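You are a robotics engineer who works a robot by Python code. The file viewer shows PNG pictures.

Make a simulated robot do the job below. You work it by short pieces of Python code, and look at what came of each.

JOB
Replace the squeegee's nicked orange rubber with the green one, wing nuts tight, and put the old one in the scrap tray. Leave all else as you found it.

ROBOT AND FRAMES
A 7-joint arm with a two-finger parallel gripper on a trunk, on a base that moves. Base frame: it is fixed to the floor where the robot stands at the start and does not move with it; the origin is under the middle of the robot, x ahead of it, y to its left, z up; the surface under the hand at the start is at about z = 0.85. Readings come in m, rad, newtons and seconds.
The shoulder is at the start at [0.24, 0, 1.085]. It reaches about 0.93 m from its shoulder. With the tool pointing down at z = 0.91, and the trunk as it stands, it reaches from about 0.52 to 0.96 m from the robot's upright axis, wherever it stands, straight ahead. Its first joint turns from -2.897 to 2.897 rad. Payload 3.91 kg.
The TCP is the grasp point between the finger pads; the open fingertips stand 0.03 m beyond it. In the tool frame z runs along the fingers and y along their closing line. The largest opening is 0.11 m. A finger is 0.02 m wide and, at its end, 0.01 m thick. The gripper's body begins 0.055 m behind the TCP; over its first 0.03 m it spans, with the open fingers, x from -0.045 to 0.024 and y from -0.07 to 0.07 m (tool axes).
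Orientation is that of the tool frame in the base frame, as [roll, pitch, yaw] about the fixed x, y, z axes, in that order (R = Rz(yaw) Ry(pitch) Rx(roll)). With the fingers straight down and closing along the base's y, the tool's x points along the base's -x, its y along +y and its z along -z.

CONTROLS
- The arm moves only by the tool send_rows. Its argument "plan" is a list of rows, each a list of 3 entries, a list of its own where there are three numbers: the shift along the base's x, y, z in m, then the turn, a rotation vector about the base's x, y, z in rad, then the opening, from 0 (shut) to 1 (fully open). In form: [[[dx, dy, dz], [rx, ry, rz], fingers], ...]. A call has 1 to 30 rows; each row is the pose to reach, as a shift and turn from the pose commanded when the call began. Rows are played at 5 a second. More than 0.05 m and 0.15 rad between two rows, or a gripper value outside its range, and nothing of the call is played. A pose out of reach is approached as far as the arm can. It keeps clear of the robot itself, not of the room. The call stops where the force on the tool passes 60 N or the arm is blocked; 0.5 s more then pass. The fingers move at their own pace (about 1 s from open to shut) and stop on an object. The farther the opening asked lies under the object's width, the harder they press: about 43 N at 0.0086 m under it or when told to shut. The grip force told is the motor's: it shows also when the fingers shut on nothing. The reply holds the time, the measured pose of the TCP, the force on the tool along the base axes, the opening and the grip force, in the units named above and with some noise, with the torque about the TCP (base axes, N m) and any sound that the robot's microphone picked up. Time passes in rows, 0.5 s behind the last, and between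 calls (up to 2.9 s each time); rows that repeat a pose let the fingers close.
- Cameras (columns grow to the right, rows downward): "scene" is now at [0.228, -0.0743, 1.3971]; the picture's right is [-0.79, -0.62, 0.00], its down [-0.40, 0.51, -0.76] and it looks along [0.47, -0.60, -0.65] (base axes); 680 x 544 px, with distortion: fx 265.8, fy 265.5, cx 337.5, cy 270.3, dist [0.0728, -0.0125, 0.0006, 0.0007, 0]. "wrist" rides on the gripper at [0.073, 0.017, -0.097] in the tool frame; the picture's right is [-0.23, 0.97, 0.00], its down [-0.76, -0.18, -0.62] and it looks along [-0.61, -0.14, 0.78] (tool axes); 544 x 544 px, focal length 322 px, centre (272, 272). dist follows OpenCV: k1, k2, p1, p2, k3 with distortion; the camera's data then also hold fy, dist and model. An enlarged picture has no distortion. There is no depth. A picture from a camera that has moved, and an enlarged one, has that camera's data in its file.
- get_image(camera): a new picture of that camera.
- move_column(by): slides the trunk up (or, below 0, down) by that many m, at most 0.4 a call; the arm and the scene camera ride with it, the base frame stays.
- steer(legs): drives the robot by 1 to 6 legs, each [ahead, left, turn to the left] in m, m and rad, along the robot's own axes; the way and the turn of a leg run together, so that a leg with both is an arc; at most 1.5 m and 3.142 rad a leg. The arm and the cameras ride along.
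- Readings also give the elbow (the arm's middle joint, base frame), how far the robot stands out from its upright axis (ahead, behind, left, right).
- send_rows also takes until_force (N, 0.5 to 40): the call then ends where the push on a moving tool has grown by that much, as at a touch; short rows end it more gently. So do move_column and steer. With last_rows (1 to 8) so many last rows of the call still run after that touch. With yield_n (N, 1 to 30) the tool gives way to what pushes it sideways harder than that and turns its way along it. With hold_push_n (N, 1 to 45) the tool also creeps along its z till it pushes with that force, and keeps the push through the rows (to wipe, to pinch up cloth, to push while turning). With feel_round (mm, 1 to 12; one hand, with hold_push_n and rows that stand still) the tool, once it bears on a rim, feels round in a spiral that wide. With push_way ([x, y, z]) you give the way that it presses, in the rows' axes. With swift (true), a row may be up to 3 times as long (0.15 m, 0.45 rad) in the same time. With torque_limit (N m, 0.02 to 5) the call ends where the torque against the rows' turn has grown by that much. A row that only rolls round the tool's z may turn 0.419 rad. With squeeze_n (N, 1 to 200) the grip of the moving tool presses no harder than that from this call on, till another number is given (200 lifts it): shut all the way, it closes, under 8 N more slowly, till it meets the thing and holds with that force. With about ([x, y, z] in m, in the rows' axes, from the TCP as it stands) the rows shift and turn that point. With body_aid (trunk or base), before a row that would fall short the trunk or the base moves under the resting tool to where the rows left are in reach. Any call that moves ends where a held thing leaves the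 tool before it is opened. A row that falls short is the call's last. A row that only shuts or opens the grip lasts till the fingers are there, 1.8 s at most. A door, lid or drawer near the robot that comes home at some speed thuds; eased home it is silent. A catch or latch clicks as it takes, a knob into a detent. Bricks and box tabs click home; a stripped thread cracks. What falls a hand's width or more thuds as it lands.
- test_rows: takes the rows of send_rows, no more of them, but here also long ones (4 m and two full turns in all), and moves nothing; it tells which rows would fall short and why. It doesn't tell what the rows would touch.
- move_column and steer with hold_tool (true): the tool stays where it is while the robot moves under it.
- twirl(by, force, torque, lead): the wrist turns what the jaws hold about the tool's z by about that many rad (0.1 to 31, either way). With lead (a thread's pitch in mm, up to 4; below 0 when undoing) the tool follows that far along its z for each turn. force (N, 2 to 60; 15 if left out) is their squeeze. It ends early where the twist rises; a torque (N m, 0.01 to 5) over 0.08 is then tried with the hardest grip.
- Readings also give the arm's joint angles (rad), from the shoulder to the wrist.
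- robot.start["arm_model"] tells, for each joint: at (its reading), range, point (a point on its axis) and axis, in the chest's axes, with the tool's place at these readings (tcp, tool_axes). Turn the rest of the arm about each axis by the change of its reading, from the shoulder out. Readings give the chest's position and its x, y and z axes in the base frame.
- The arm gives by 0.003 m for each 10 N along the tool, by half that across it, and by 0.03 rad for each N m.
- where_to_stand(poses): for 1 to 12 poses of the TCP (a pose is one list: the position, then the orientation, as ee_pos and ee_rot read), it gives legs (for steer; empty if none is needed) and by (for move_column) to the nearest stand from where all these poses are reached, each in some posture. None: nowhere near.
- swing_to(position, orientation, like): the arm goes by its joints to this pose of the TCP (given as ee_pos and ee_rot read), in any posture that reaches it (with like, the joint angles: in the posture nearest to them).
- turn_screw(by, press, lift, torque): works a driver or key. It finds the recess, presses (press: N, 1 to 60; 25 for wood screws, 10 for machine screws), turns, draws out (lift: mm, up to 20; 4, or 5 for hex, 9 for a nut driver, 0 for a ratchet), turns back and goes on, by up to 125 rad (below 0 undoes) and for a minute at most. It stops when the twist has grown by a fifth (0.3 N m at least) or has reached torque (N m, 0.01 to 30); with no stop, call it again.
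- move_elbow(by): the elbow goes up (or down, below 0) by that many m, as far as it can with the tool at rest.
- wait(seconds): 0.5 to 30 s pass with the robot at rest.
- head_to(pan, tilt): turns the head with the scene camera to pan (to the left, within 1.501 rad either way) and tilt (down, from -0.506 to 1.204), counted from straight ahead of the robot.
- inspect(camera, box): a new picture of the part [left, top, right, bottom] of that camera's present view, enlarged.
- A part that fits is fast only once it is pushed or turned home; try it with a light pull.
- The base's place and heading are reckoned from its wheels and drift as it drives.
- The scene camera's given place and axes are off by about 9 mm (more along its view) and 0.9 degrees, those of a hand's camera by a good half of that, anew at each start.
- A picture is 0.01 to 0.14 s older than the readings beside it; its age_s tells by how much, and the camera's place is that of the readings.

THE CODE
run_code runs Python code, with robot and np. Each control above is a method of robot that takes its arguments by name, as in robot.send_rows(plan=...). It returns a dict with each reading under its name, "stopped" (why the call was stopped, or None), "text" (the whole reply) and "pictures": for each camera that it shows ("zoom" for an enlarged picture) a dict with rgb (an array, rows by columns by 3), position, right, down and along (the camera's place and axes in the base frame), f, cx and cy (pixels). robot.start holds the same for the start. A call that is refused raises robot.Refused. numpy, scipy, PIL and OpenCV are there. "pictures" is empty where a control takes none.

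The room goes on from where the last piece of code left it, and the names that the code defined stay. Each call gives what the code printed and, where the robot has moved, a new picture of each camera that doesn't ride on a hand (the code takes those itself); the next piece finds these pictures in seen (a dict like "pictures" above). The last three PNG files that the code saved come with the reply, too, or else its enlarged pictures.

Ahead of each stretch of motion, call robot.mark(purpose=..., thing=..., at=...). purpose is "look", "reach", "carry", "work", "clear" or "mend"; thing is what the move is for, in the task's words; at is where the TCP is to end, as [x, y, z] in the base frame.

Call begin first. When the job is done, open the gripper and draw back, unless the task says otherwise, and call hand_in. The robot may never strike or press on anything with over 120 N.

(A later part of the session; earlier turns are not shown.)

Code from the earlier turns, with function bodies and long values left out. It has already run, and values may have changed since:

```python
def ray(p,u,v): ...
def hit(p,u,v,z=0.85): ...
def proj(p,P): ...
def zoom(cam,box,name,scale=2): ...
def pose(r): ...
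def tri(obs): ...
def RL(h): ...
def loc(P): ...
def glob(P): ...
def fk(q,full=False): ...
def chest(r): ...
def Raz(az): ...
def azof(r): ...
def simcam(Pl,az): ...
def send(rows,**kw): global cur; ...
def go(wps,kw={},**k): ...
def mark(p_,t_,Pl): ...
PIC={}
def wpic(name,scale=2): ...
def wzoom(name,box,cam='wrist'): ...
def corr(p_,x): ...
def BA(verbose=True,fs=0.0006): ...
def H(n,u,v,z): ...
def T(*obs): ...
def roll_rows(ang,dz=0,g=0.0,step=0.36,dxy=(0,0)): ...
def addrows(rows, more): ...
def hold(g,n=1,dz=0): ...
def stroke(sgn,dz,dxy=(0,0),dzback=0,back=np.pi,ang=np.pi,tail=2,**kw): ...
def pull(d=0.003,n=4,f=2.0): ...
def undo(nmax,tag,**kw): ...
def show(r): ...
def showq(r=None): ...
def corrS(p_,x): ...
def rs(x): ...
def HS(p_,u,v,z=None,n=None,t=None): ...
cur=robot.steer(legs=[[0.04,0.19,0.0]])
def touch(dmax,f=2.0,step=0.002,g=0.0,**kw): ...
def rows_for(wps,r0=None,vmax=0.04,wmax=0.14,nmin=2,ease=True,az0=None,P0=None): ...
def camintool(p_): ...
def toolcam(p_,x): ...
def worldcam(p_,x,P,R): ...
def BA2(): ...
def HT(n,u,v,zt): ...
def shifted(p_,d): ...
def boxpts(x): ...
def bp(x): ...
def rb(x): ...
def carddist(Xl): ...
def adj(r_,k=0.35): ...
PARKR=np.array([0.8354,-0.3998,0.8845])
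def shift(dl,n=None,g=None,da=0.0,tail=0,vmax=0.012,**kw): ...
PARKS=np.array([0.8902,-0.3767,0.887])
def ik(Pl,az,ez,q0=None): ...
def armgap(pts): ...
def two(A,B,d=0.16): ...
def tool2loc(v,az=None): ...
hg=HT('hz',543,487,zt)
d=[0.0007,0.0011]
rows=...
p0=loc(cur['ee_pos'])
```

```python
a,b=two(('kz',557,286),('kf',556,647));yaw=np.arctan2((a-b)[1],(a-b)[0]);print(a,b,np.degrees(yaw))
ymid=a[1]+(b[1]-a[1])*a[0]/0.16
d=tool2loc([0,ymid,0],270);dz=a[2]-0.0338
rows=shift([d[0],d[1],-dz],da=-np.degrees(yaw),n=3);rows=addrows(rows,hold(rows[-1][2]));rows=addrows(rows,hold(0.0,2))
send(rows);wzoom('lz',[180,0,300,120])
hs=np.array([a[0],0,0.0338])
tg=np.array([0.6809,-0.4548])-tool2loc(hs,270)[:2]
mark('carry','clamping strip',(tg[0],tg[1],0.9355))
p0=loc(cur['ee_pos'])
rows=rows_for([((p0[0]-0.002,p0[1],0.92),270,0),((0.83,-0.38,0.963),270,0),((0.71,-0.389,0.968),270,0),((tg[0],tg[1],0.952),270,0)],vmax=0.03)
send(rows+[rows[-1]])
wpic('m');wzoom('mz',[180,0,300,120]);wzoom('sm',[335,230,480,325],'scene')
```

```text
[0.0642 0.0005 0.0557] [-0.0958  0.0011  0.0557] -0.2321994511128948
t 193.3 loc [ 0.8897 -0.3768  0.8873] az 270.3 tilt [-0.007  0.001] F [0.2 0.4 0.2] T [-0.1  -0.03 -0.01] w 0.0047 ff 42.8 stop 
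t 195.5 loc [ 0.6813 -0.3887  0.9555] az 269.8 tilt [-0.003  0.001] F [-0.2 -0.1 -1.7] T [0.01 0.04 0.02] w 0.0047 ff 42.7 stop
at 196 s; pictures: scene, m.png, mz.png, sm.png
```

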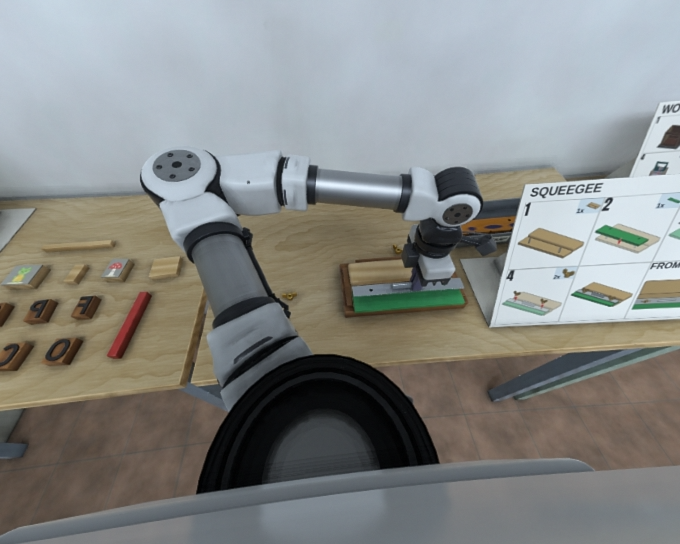

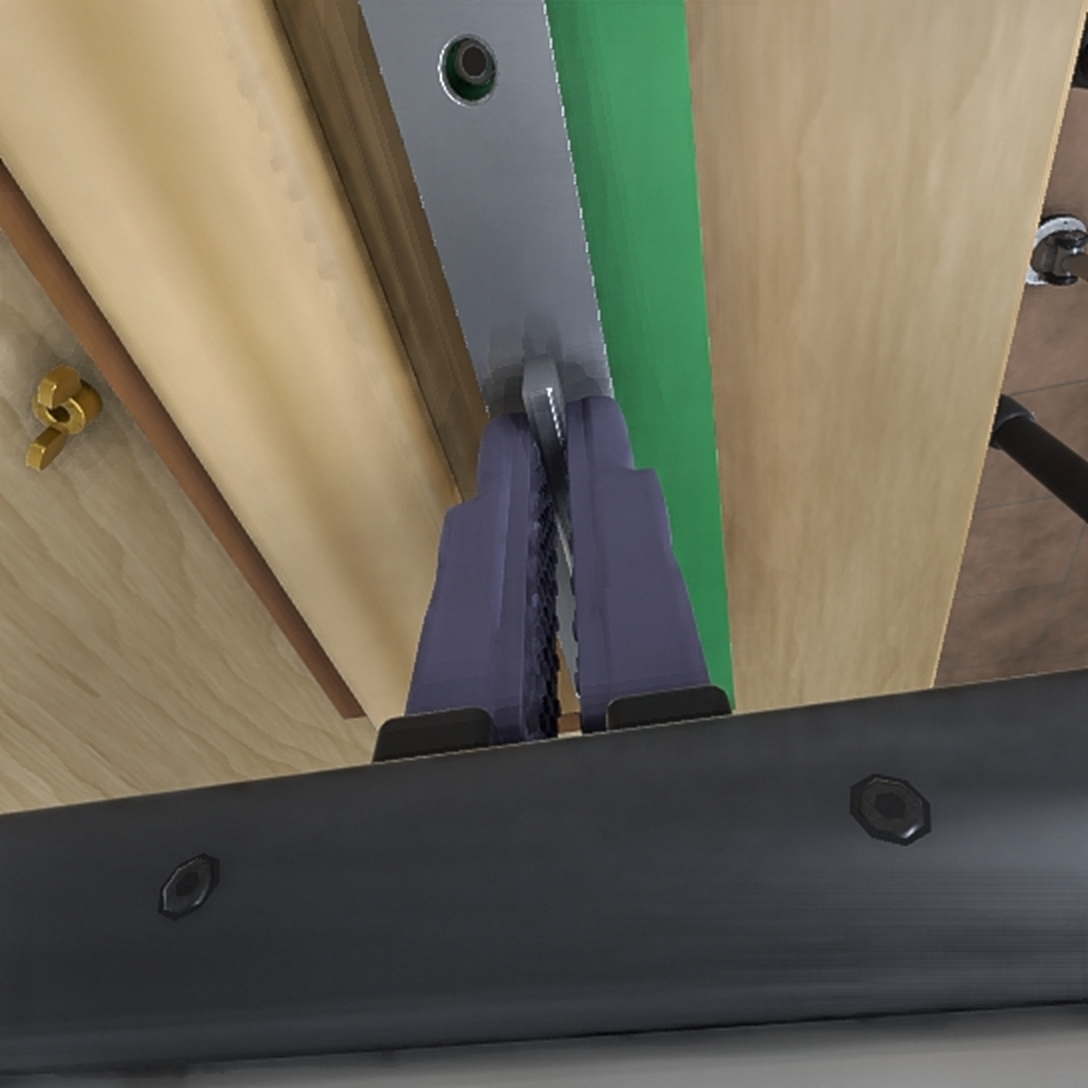

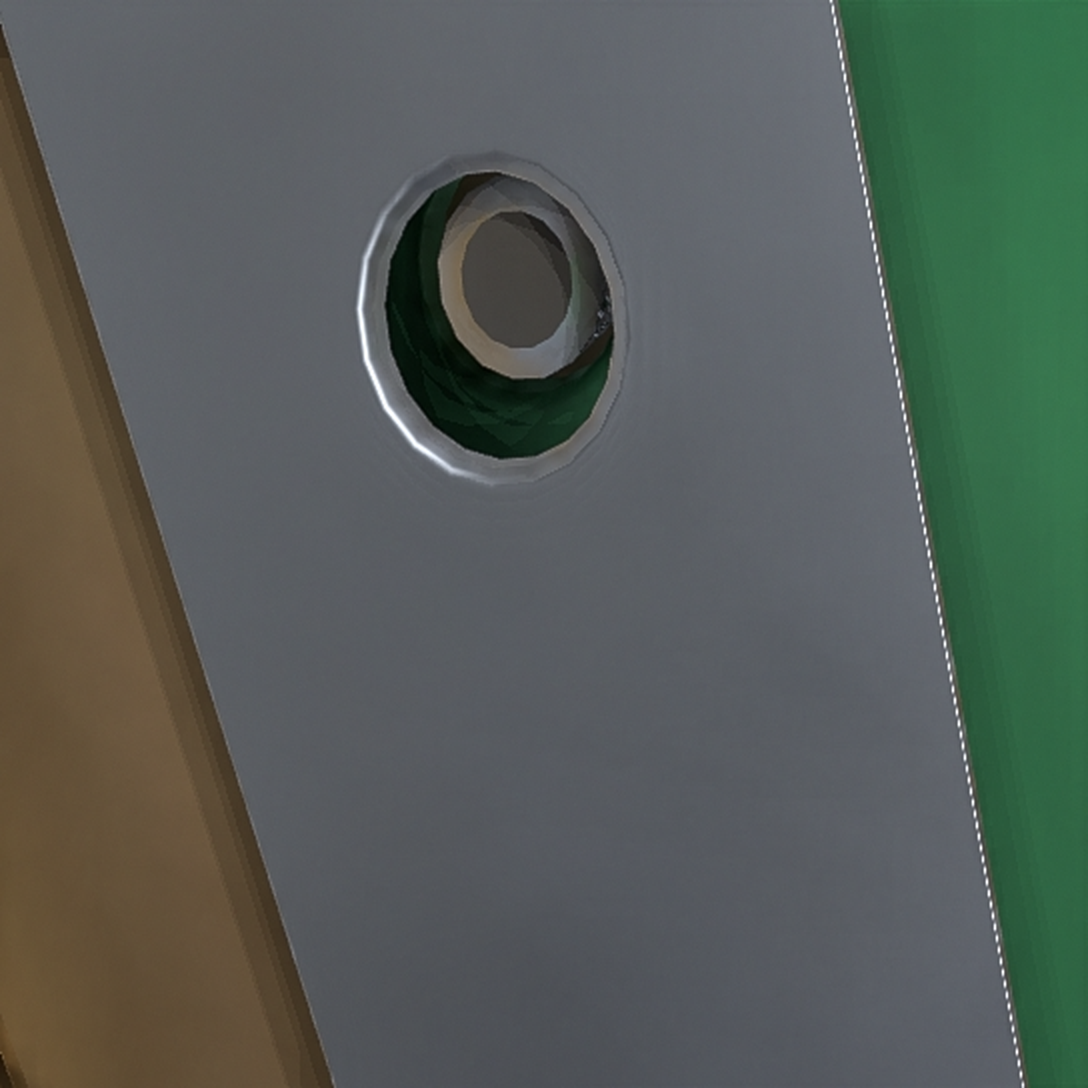

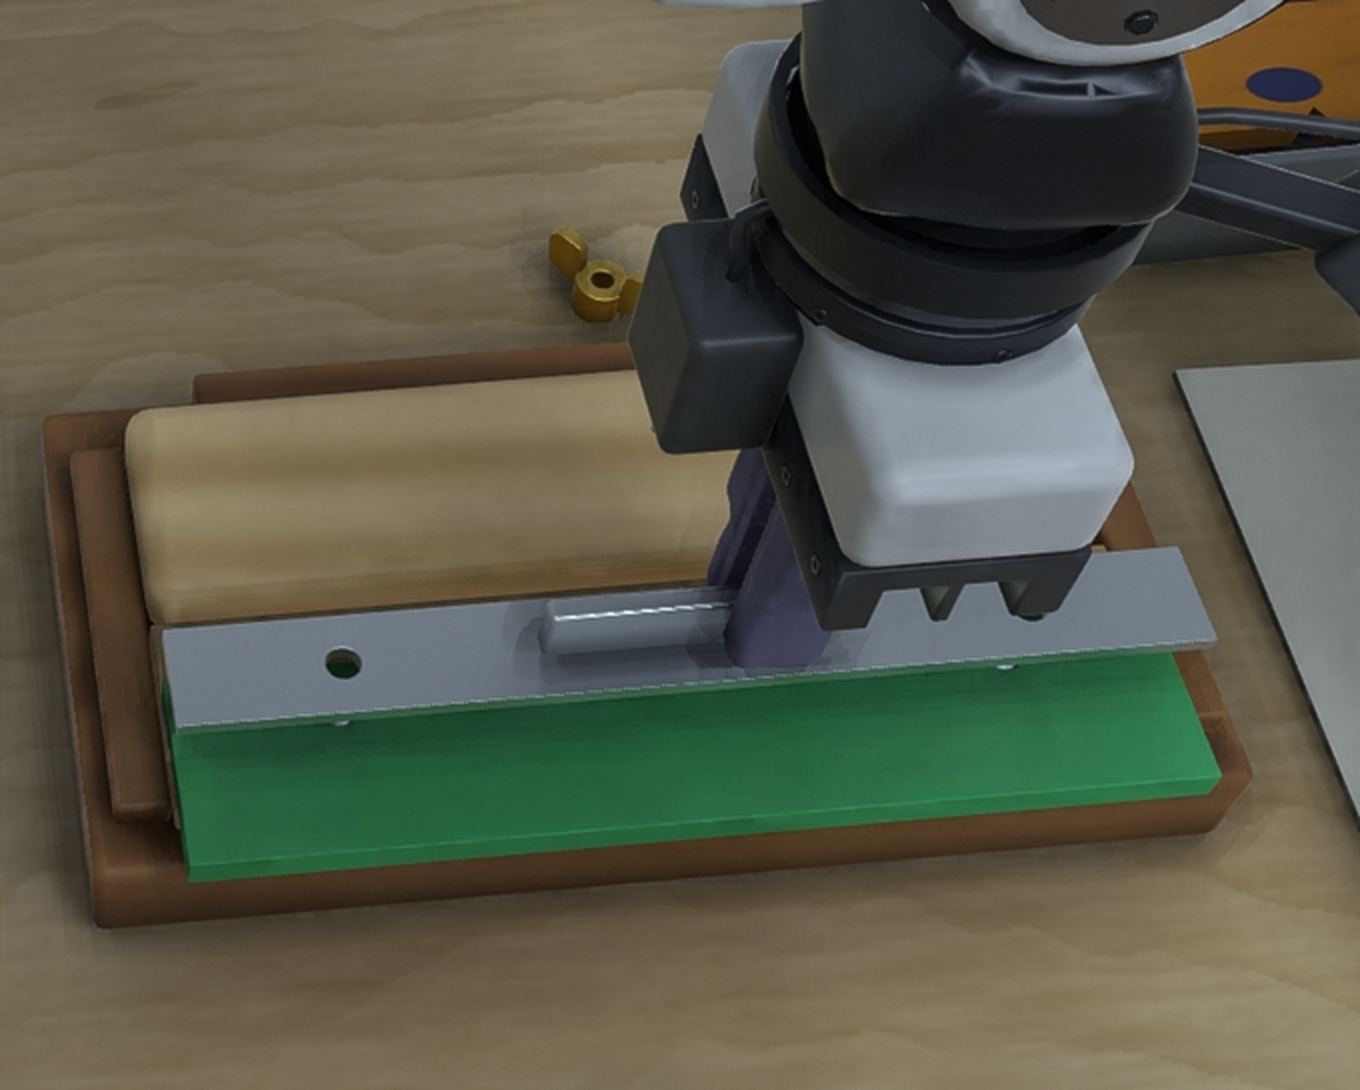

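```python
st_=HT('mz',516,280,0.045);ho=HT('mz',493,318,0.0338);print(st_,ho)
e1,e2=HT('m',360,0,0.0338),HT('m',487,415,0.0338);f1,f2=HT('m',544,0,0.0338),HT('m',613,397,0.0338)
r1,r2=HT('m',684,0,0.0565),HT('m',734,708,0.0565)
sl=lambda a,b:(a[1]-b[1])/(a[0]-b[0])
print(sl(e1,e2),sl(f1,f2),sl(r1,r2),'ref',sl(HT('Z',360,0,0.0338),HT('Z',487,415,0.0338)),sl(HT('Z',546,0,0.0338),HT('Z',613,397,0.0338)))
print('left hole',HS(PIC['sm'],343/2,663/2,z=0.9205),'ref corner',HS(PIC['sm'],151/2,626/2,z=0.8885))
off=st_-ho;d=tool2loc([off[0]*0.8,off[1]*0.7,0],270);print(d)
rows=[[[float(v) for v in glob([d[0],d[1],-z_])],[0,0,0.002],0.0] for z_ in (0.003,0.006,0.0085,0.011,0.014,0.017,0.019,0.021,0.023)]
send(rows,until_force=6)
wpic('n');wzoom('nz',[180,0,300,120]);wzoom('sn',[335,230,480,325],'scene')
```

```text
[ 0.0648 -0.0001  0.045 ] [ 0.0641 -0.0001  0.0338]
0.005204971620734568 0.001117909477256653 0.0012185085307785774 ref 0.005204971620734568 0.005555350226760059
left hole [ 0.6813 -0.2936  0.9205] ref corner [ 0.7146 -0.2547  0.8885]
[-0.     -0.0006  0.    ]
t 197.8 loc [ 0.6813 -0.3911  0.9371] az 269.8 tilt [-0.003  0.   ] F [ 0.3 -1.2 -0.3] T [ 0.05 -0.02 -0.04] w 0.0047 ff 42.9 stop stopped in row 9: the force on the tool changed by as much as was aske
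at 198 s; pictures: scene, n.png, nz.png, sn.png
```

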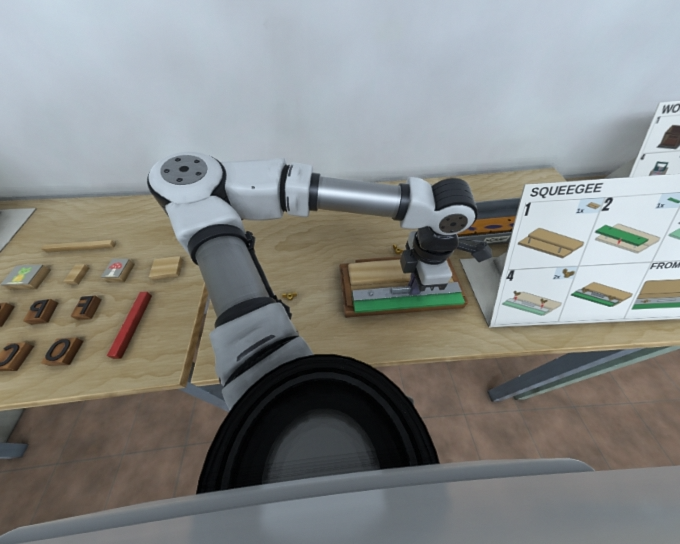

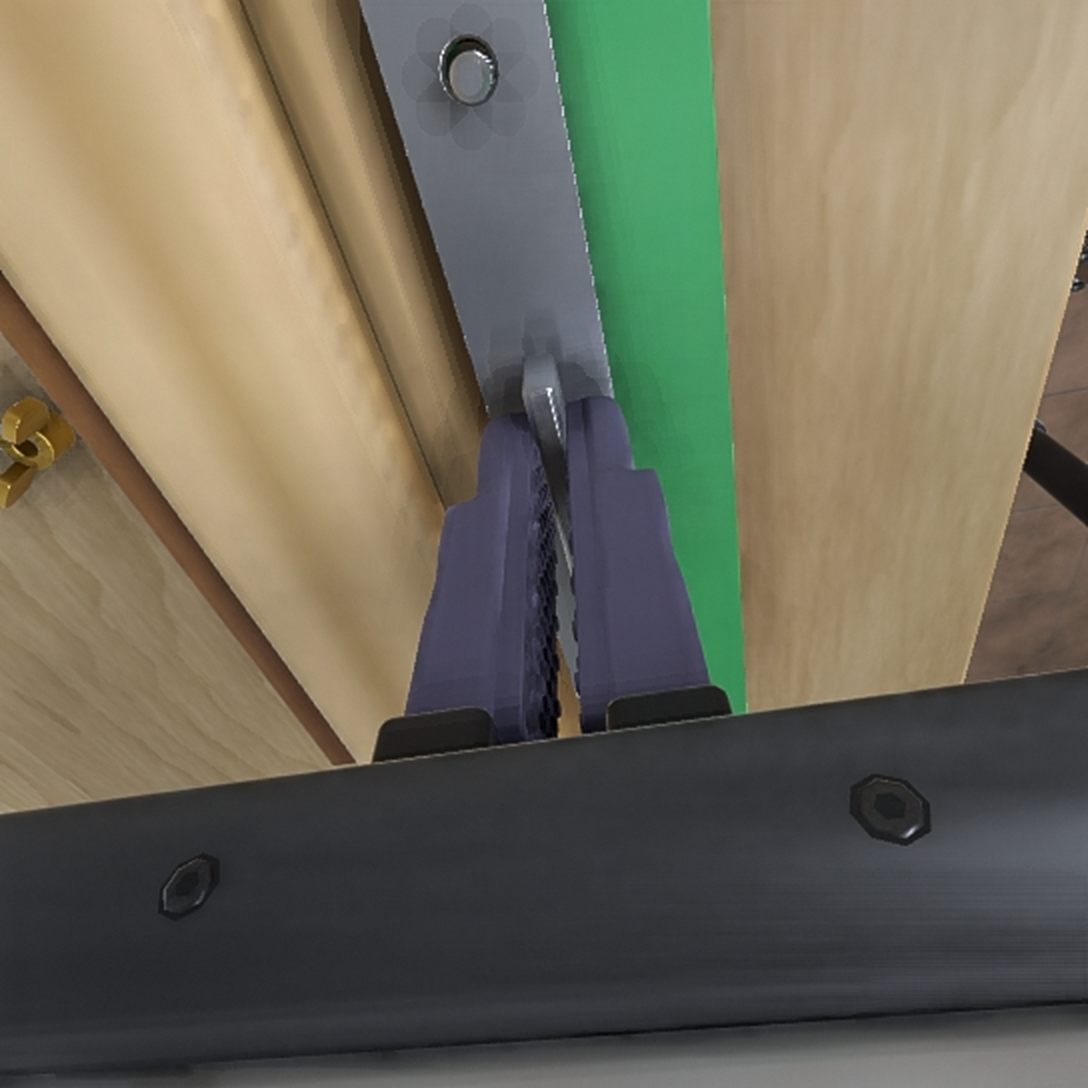

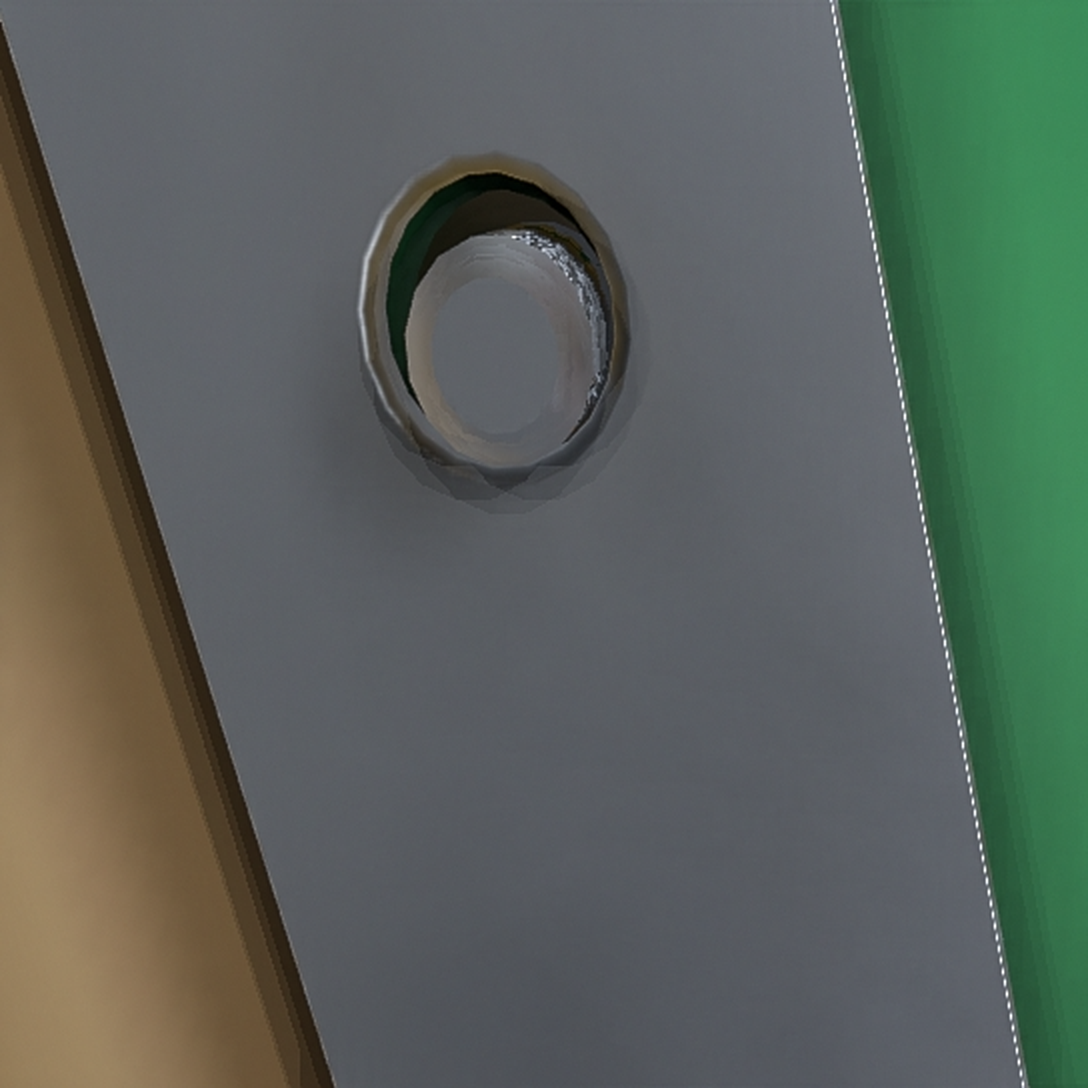

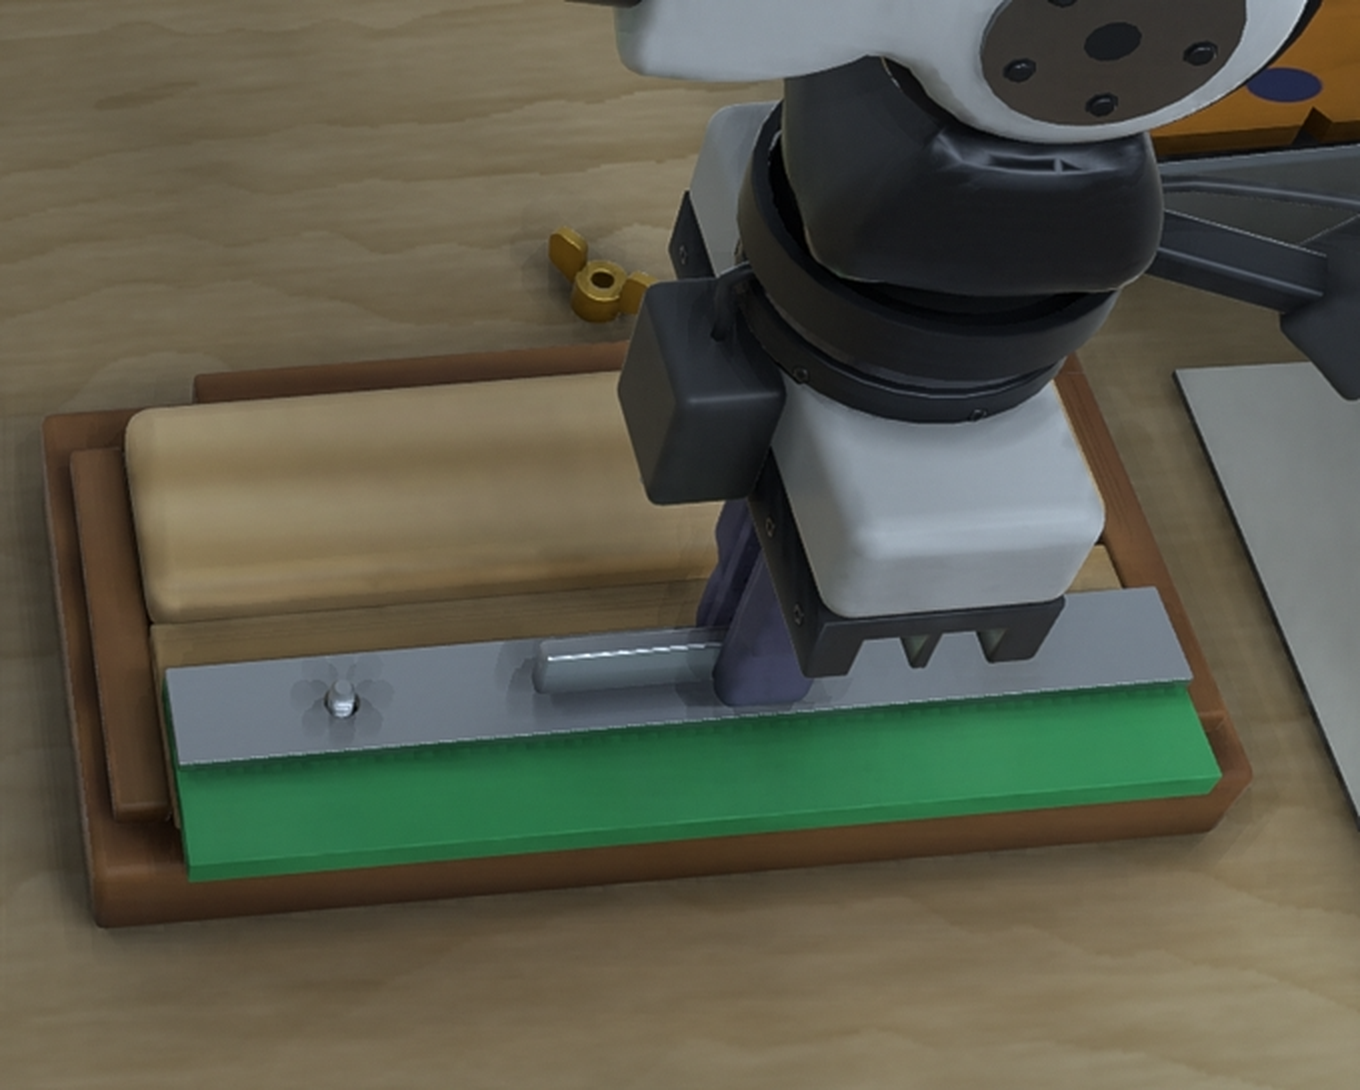

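```python
d=[float(v) for v in glob([-0.0007,0.0003,0])]
mark('clear','clamping strip',(0.6806,-0.3908,0.96))
send([[d,[0,0,0],0.0],[d,[0,0,0],0.0],[d,[0,0,0],0.026/0.11]])
p0=loc(cur['ee_pos'])
mark('reach','right wing nut',tuple(PARKR))
go([((p0[0],p0[1],0.958),269,0.026),((0.73,-0.393,0.972),255,0.028),((0.815,-0.399,0.95),230,0.03),((PARKR[0],PARKR[1],0.91),224,0.03)],vmax=0.03)
wpic('o');wzoom('oz',[215,140,335,260]);wzoom('so',[335,230,480,325],'scene')
```

```text
t 198.9 loc [ 0.6796 -0.3906  0.9361] az 269.8 tilt [-0.003  0.   ] F [-0.2  0.9  0. ] T [0.01 0.   0.03] w 0.0259 ff 0.1 stop 
t 201.3 loc [ 0.8357 -0.3988  0.9098] az 224.2 tilt [-0.006  0.001] F [-0.4 -0.6  0.7] T [ 0.    0.02 -0.02] w 0.03 ff 0.1 stop
at 201 s; pictures: scene, o.png, oz.png, so.png
```

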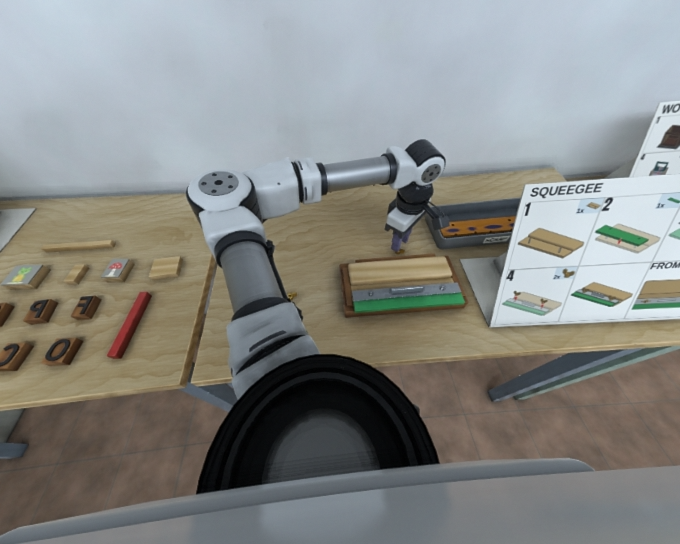

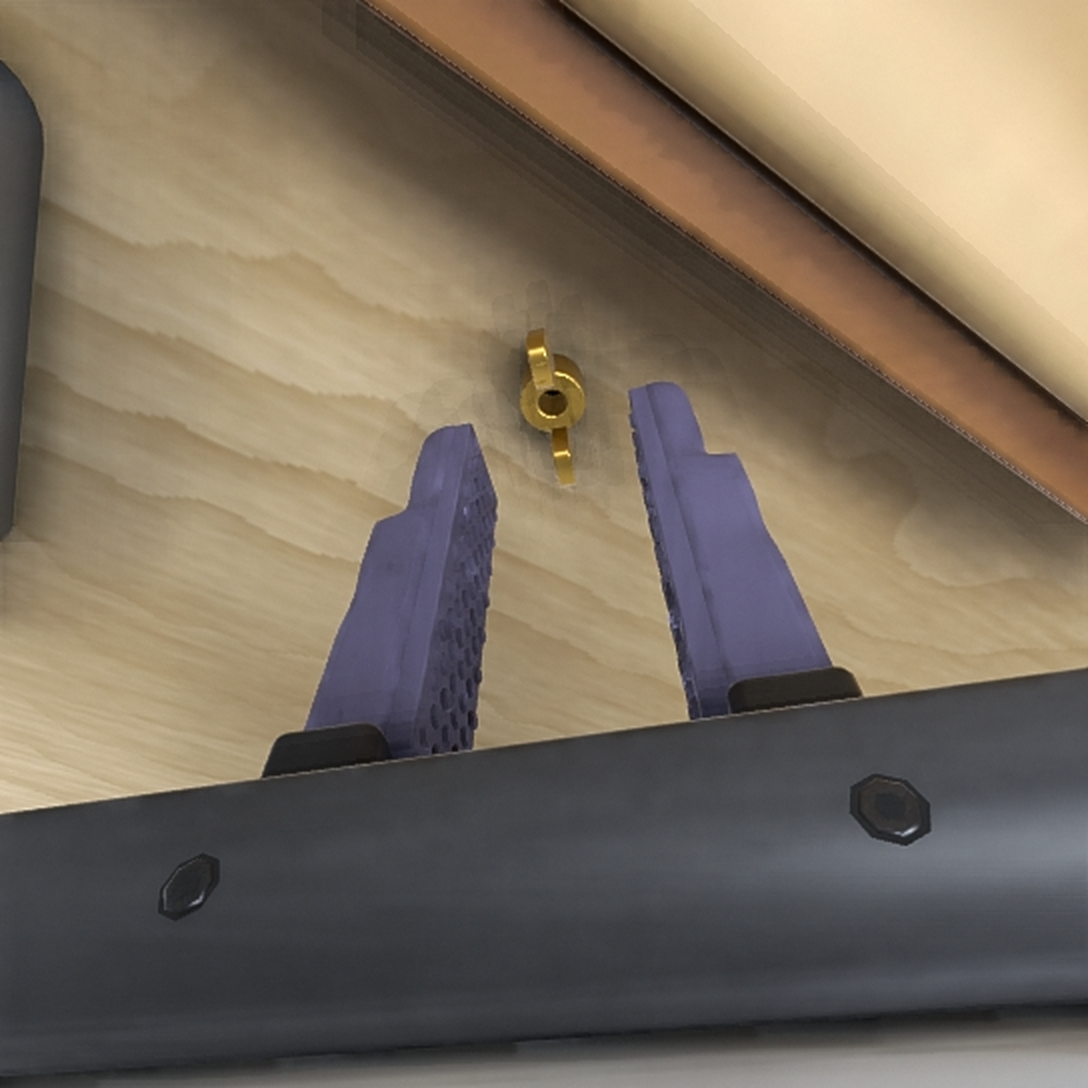

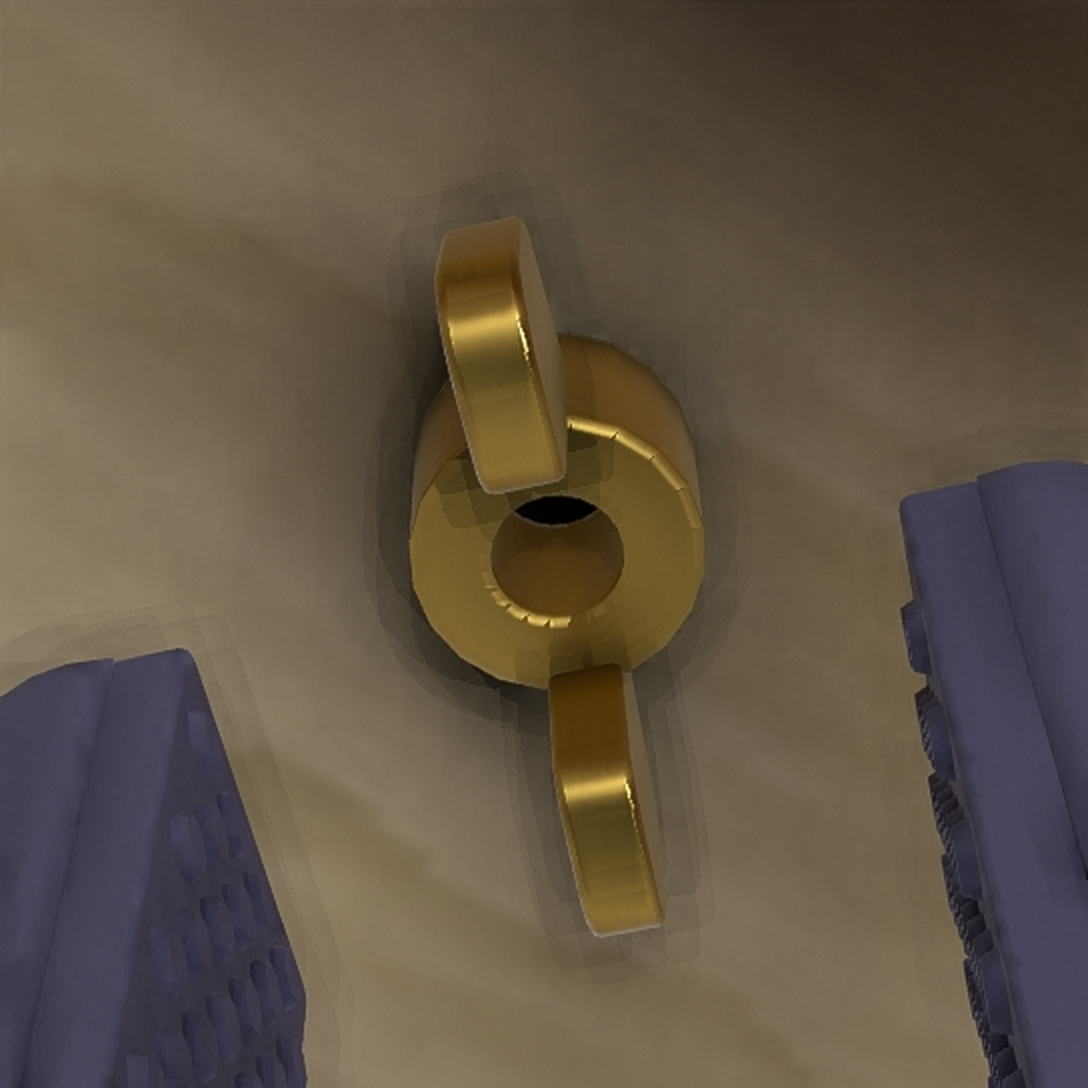

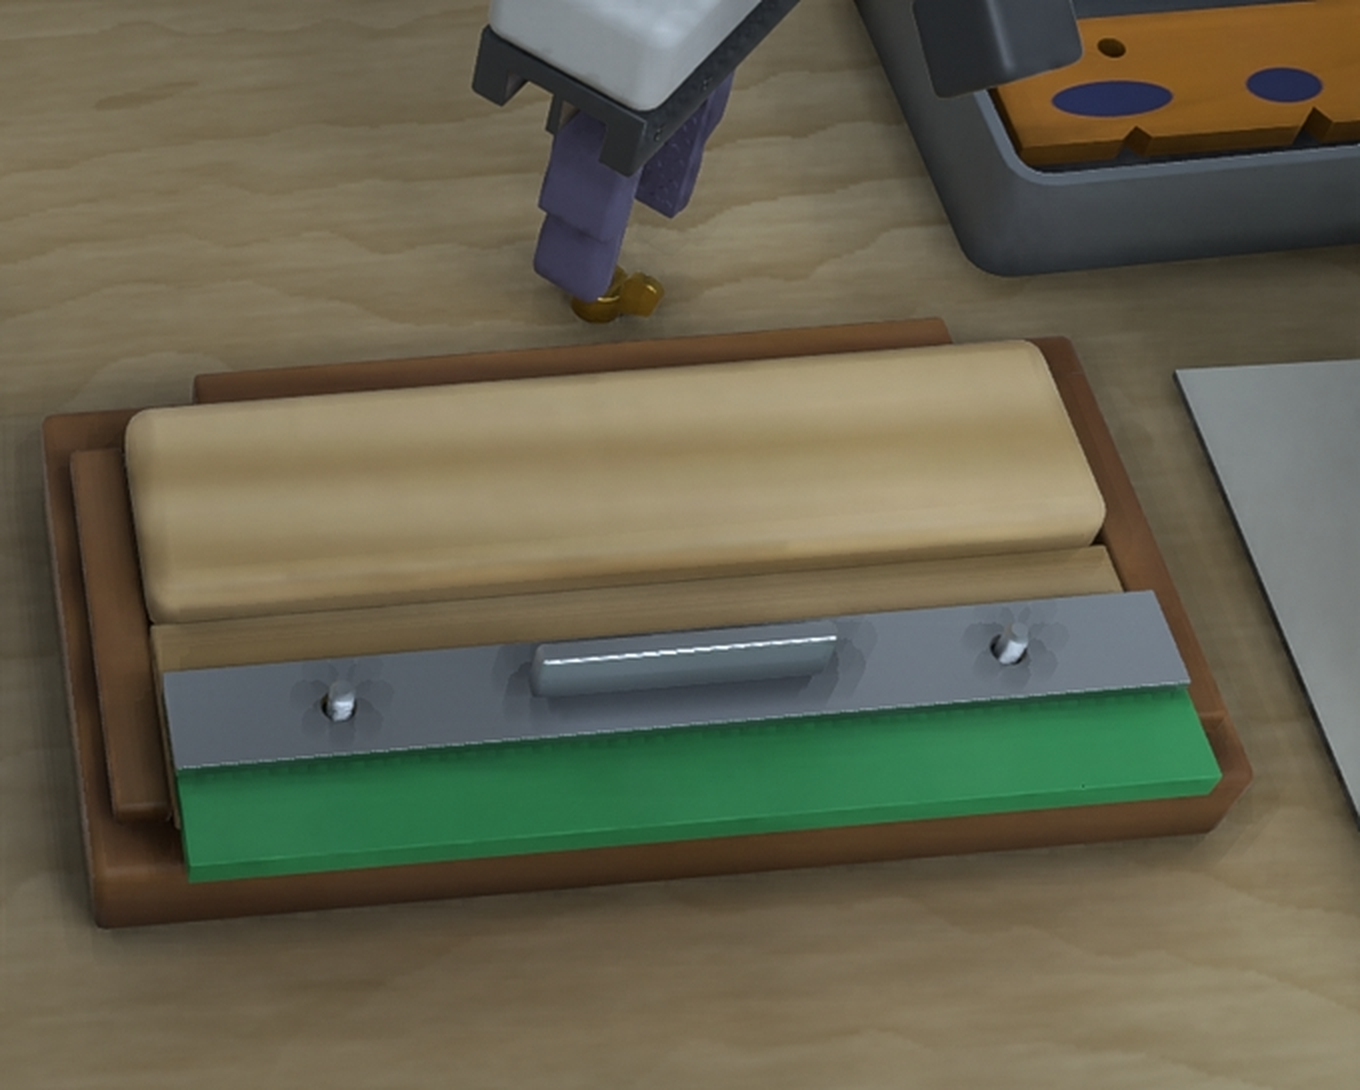

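```python
zt=0.048
c_=HT('oz',557,555,zt);print(c_,np.linalg.norm(HT('oz',411,550,zt)-HT('oz',704,552,zt)),HT('oz',523,486,zt-0.007),HT('oz',628,930,zt-0.007))
d=tool2loc([c_[0]+0.0003,c_[1],0])
rows=shift([d[0],d[1],-0.0257],n=3);rows=addrows(rows,hold(rows[-1][2]));rows=addrows(rows,hold(0.0,2))
send(rows);wzoom('pz',[230,180,326,276])
mark('carry','right wing nut',(0.6806,-0.4548,0.939))
p0=loc(cur['ee_pos'])
rows=rows_for([((p0[0]-0.001,p0[1],0.925),225,0),((0.79,-0.412,0.972),238,0),((0.70,-0.447,0.98),264,0),((0.6806,-0.4548,0.974),270,0)],vmax=0.03)
send(rows+[rows[-1]]);showq()
wzoom('qz',[215,150,335,270]);wpic('q')
```

```text
[ 0.0017 -0.0007  0.048 ] 0.014573400132034784 [ 0.0088 -0.0009  0.041 ] [-0.0163 -0.001   0.041 ]
t 203.4 loc [ 0.8339 -0.4011  0.8845] az 224.3 tilt [-0.003  0.   ] F [ 0.4 -0.4  0.7] T [0.02 0.02 0.01] w 0.0138 ff 43.3 stop 
t 205.7 loc [ 0.6807 -0.4548  0.9742] az 269.9 tilt [0.001 0.004] F [-0.5  0.5  0.1] T [-0.03 -0.01 -0.06] w 0.0138 ff 43.2 stop 
   q [-0.353, 1.74, 1.527, 2.152, 1.405, 1.517, -0.229] elbow [ 0.726 -0.095  1.194] trunk [-0.64, 0.042] [3.142, -2.793]
at 206 s; pictures: scene, pz.png, qz.png, q.png
```

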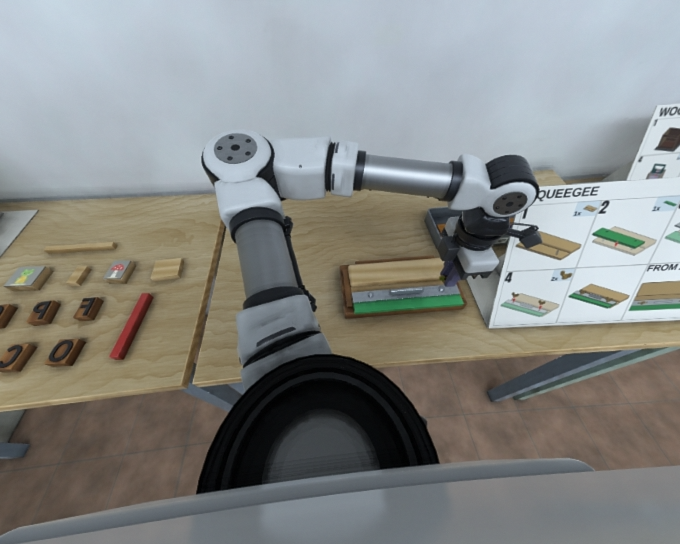

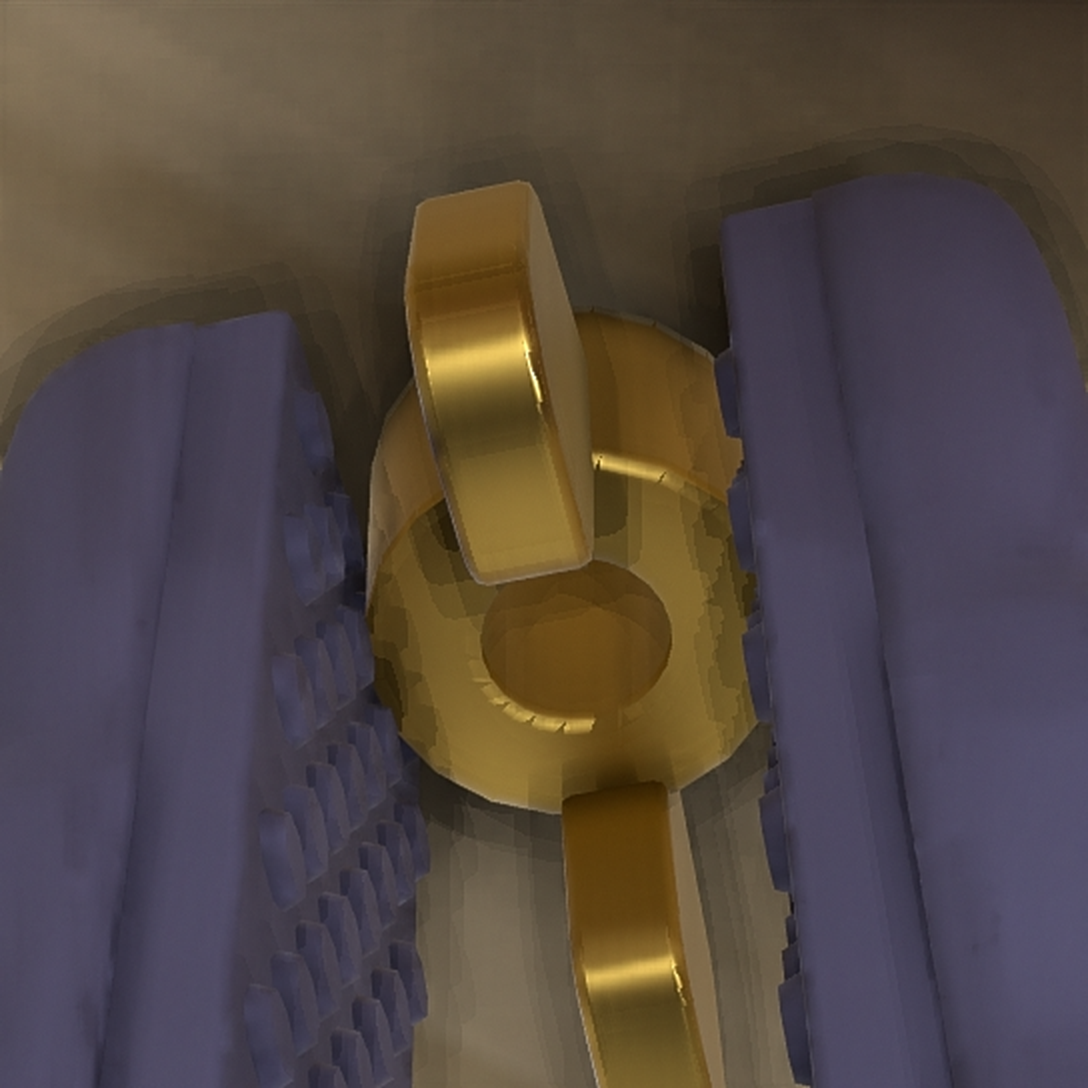

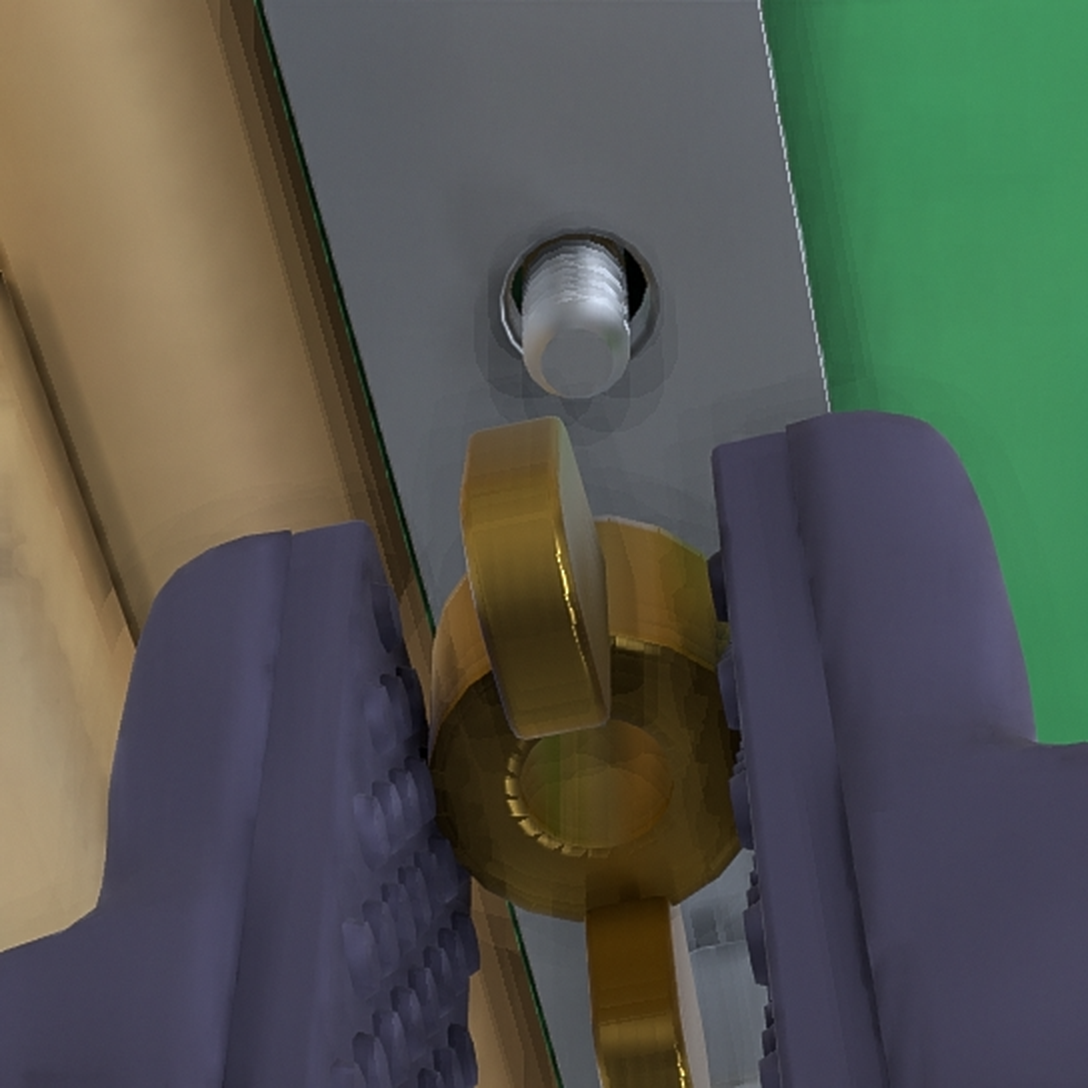

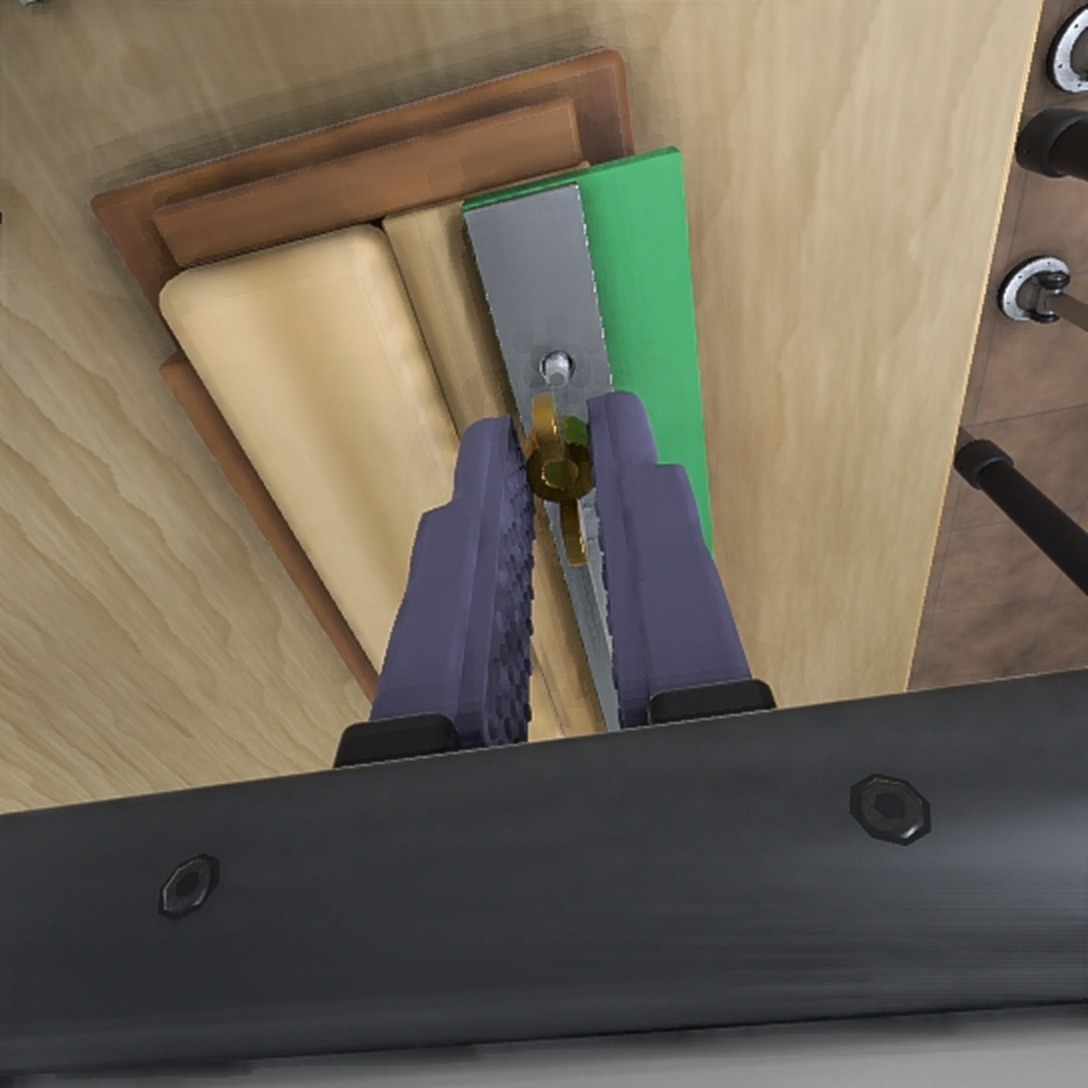

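```python
print('nut',HT('pz',576,637,0.0223))
for dz in (-0.001,0,0.001):
    print('stud',HT('qz',576,362,0.0647+dz),'hole',HT('qz',579,303,0.0725+dz),'corners',HT('q',466,212,0.0725+dz),HT('q',578,183,0.0725+dz))
print('ref N stud',HT('Nz',516,493,0.0665),'nut',HT('M1',564,613,0.0225),'corners',HT('N',468,206,0.0743),HT('N',580,177,0.0743))
```

```text
nut [-0.001   0.0002  0.0223]
stud [-0.0001  0.0001  0.0637] hole [-0.0002  0.0004  0.0715] corners [ 0.0394 -0.0118  0.0715] [0.0395 0.0134 0.0715]
stud [-0.0006  0.      0.0647] hole [-0.0006  0.0003  0.0725] corners [ 0.0393 -0.012   0.0725] [0.0393 0.0134 0.0725]
stud [-0.001  -0.0001  0.0657] hole [-0.001   0.0003  0.0735] corners [ 0.0391 -0.0122  0.0735] [0.0391 0.0134 0.0735]
ref N stud [0.0004 0.0011 0.0665] nut [-0.0001 -0.0001  0.0225] corners [ 0.04   -0.0115  0.0743] [0.0401 0.0141 0.0743]
at 206 s; pictures: none, as the robot has not moved
```

```python
d=tool2loc([0.0003,-0.0002,0])
mark('work','right wing nut',(0.6806,-0.4548,0.935))
zs_=(0.005,0.010,0.015,0.020,0.025,0.028,0.030,0.0315,0.033,0.0345,0.036,0.0375)
rows=[[[float(v) for v in glob([d[0],d[1],-z_])],[0,0,float(np.radians(2)*min(1,(i+1)/4))],0.0] for i,z_ in enumerate(zs_)]
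send(rows,until_force=4);print(cur['text'])
wzoom('rz',[230,180,326,276])
```

```text
t 207.8 loc [ 0.6823 -0.4553  0.9462] az 272.1 tilt [-0.001  0.004] F [-0.1  0.5  0.7] T [0.   0.04 0.  ] w 0.0138 ff 42.6 stop stopped in row 8: the force on the tool changed by as much as was aske
t: 207.8
ee_pos: [0.4728, -0.6703, 0.9462]
ee_rot: [3.141, 0.004, -1.903]
contact_force: [0.1, 0.5, 0.7]
ft_torque: [0.02, 0.04, 0.0]
width: 0.0138
finger_force: 42.6
joint angles: [-0.346, 1.71, 1.593, 2.155, 1.464, 1.478, -0.271]
elbow: [0.6489, -0.355, 1.182]
joints allow a turn about the tool's z of: [3.142, -2.793]
trunk travel left (down, up): [-0.647, 0.035]
robot x, y, heading: [0.0655, -0.2235, -0.375]
stands out: [0.649, 0.34, 0.34, 0.37]
chest position: [0.1974, -0.275, 1.1323]
chest axes: [[0.9328, -0.3604, 0.0001], [0.3604, 0.9328, 0.0], [0.0, 0.0, 1.0]]
head pan, tilt: [-0.101, 0.949]
stopped in row 8: the force on the tool changed by as much as was asked; the commanded pose now lies on the row's line, as far along as the tool got
at 208 s; pictures: scene, rz.png
```

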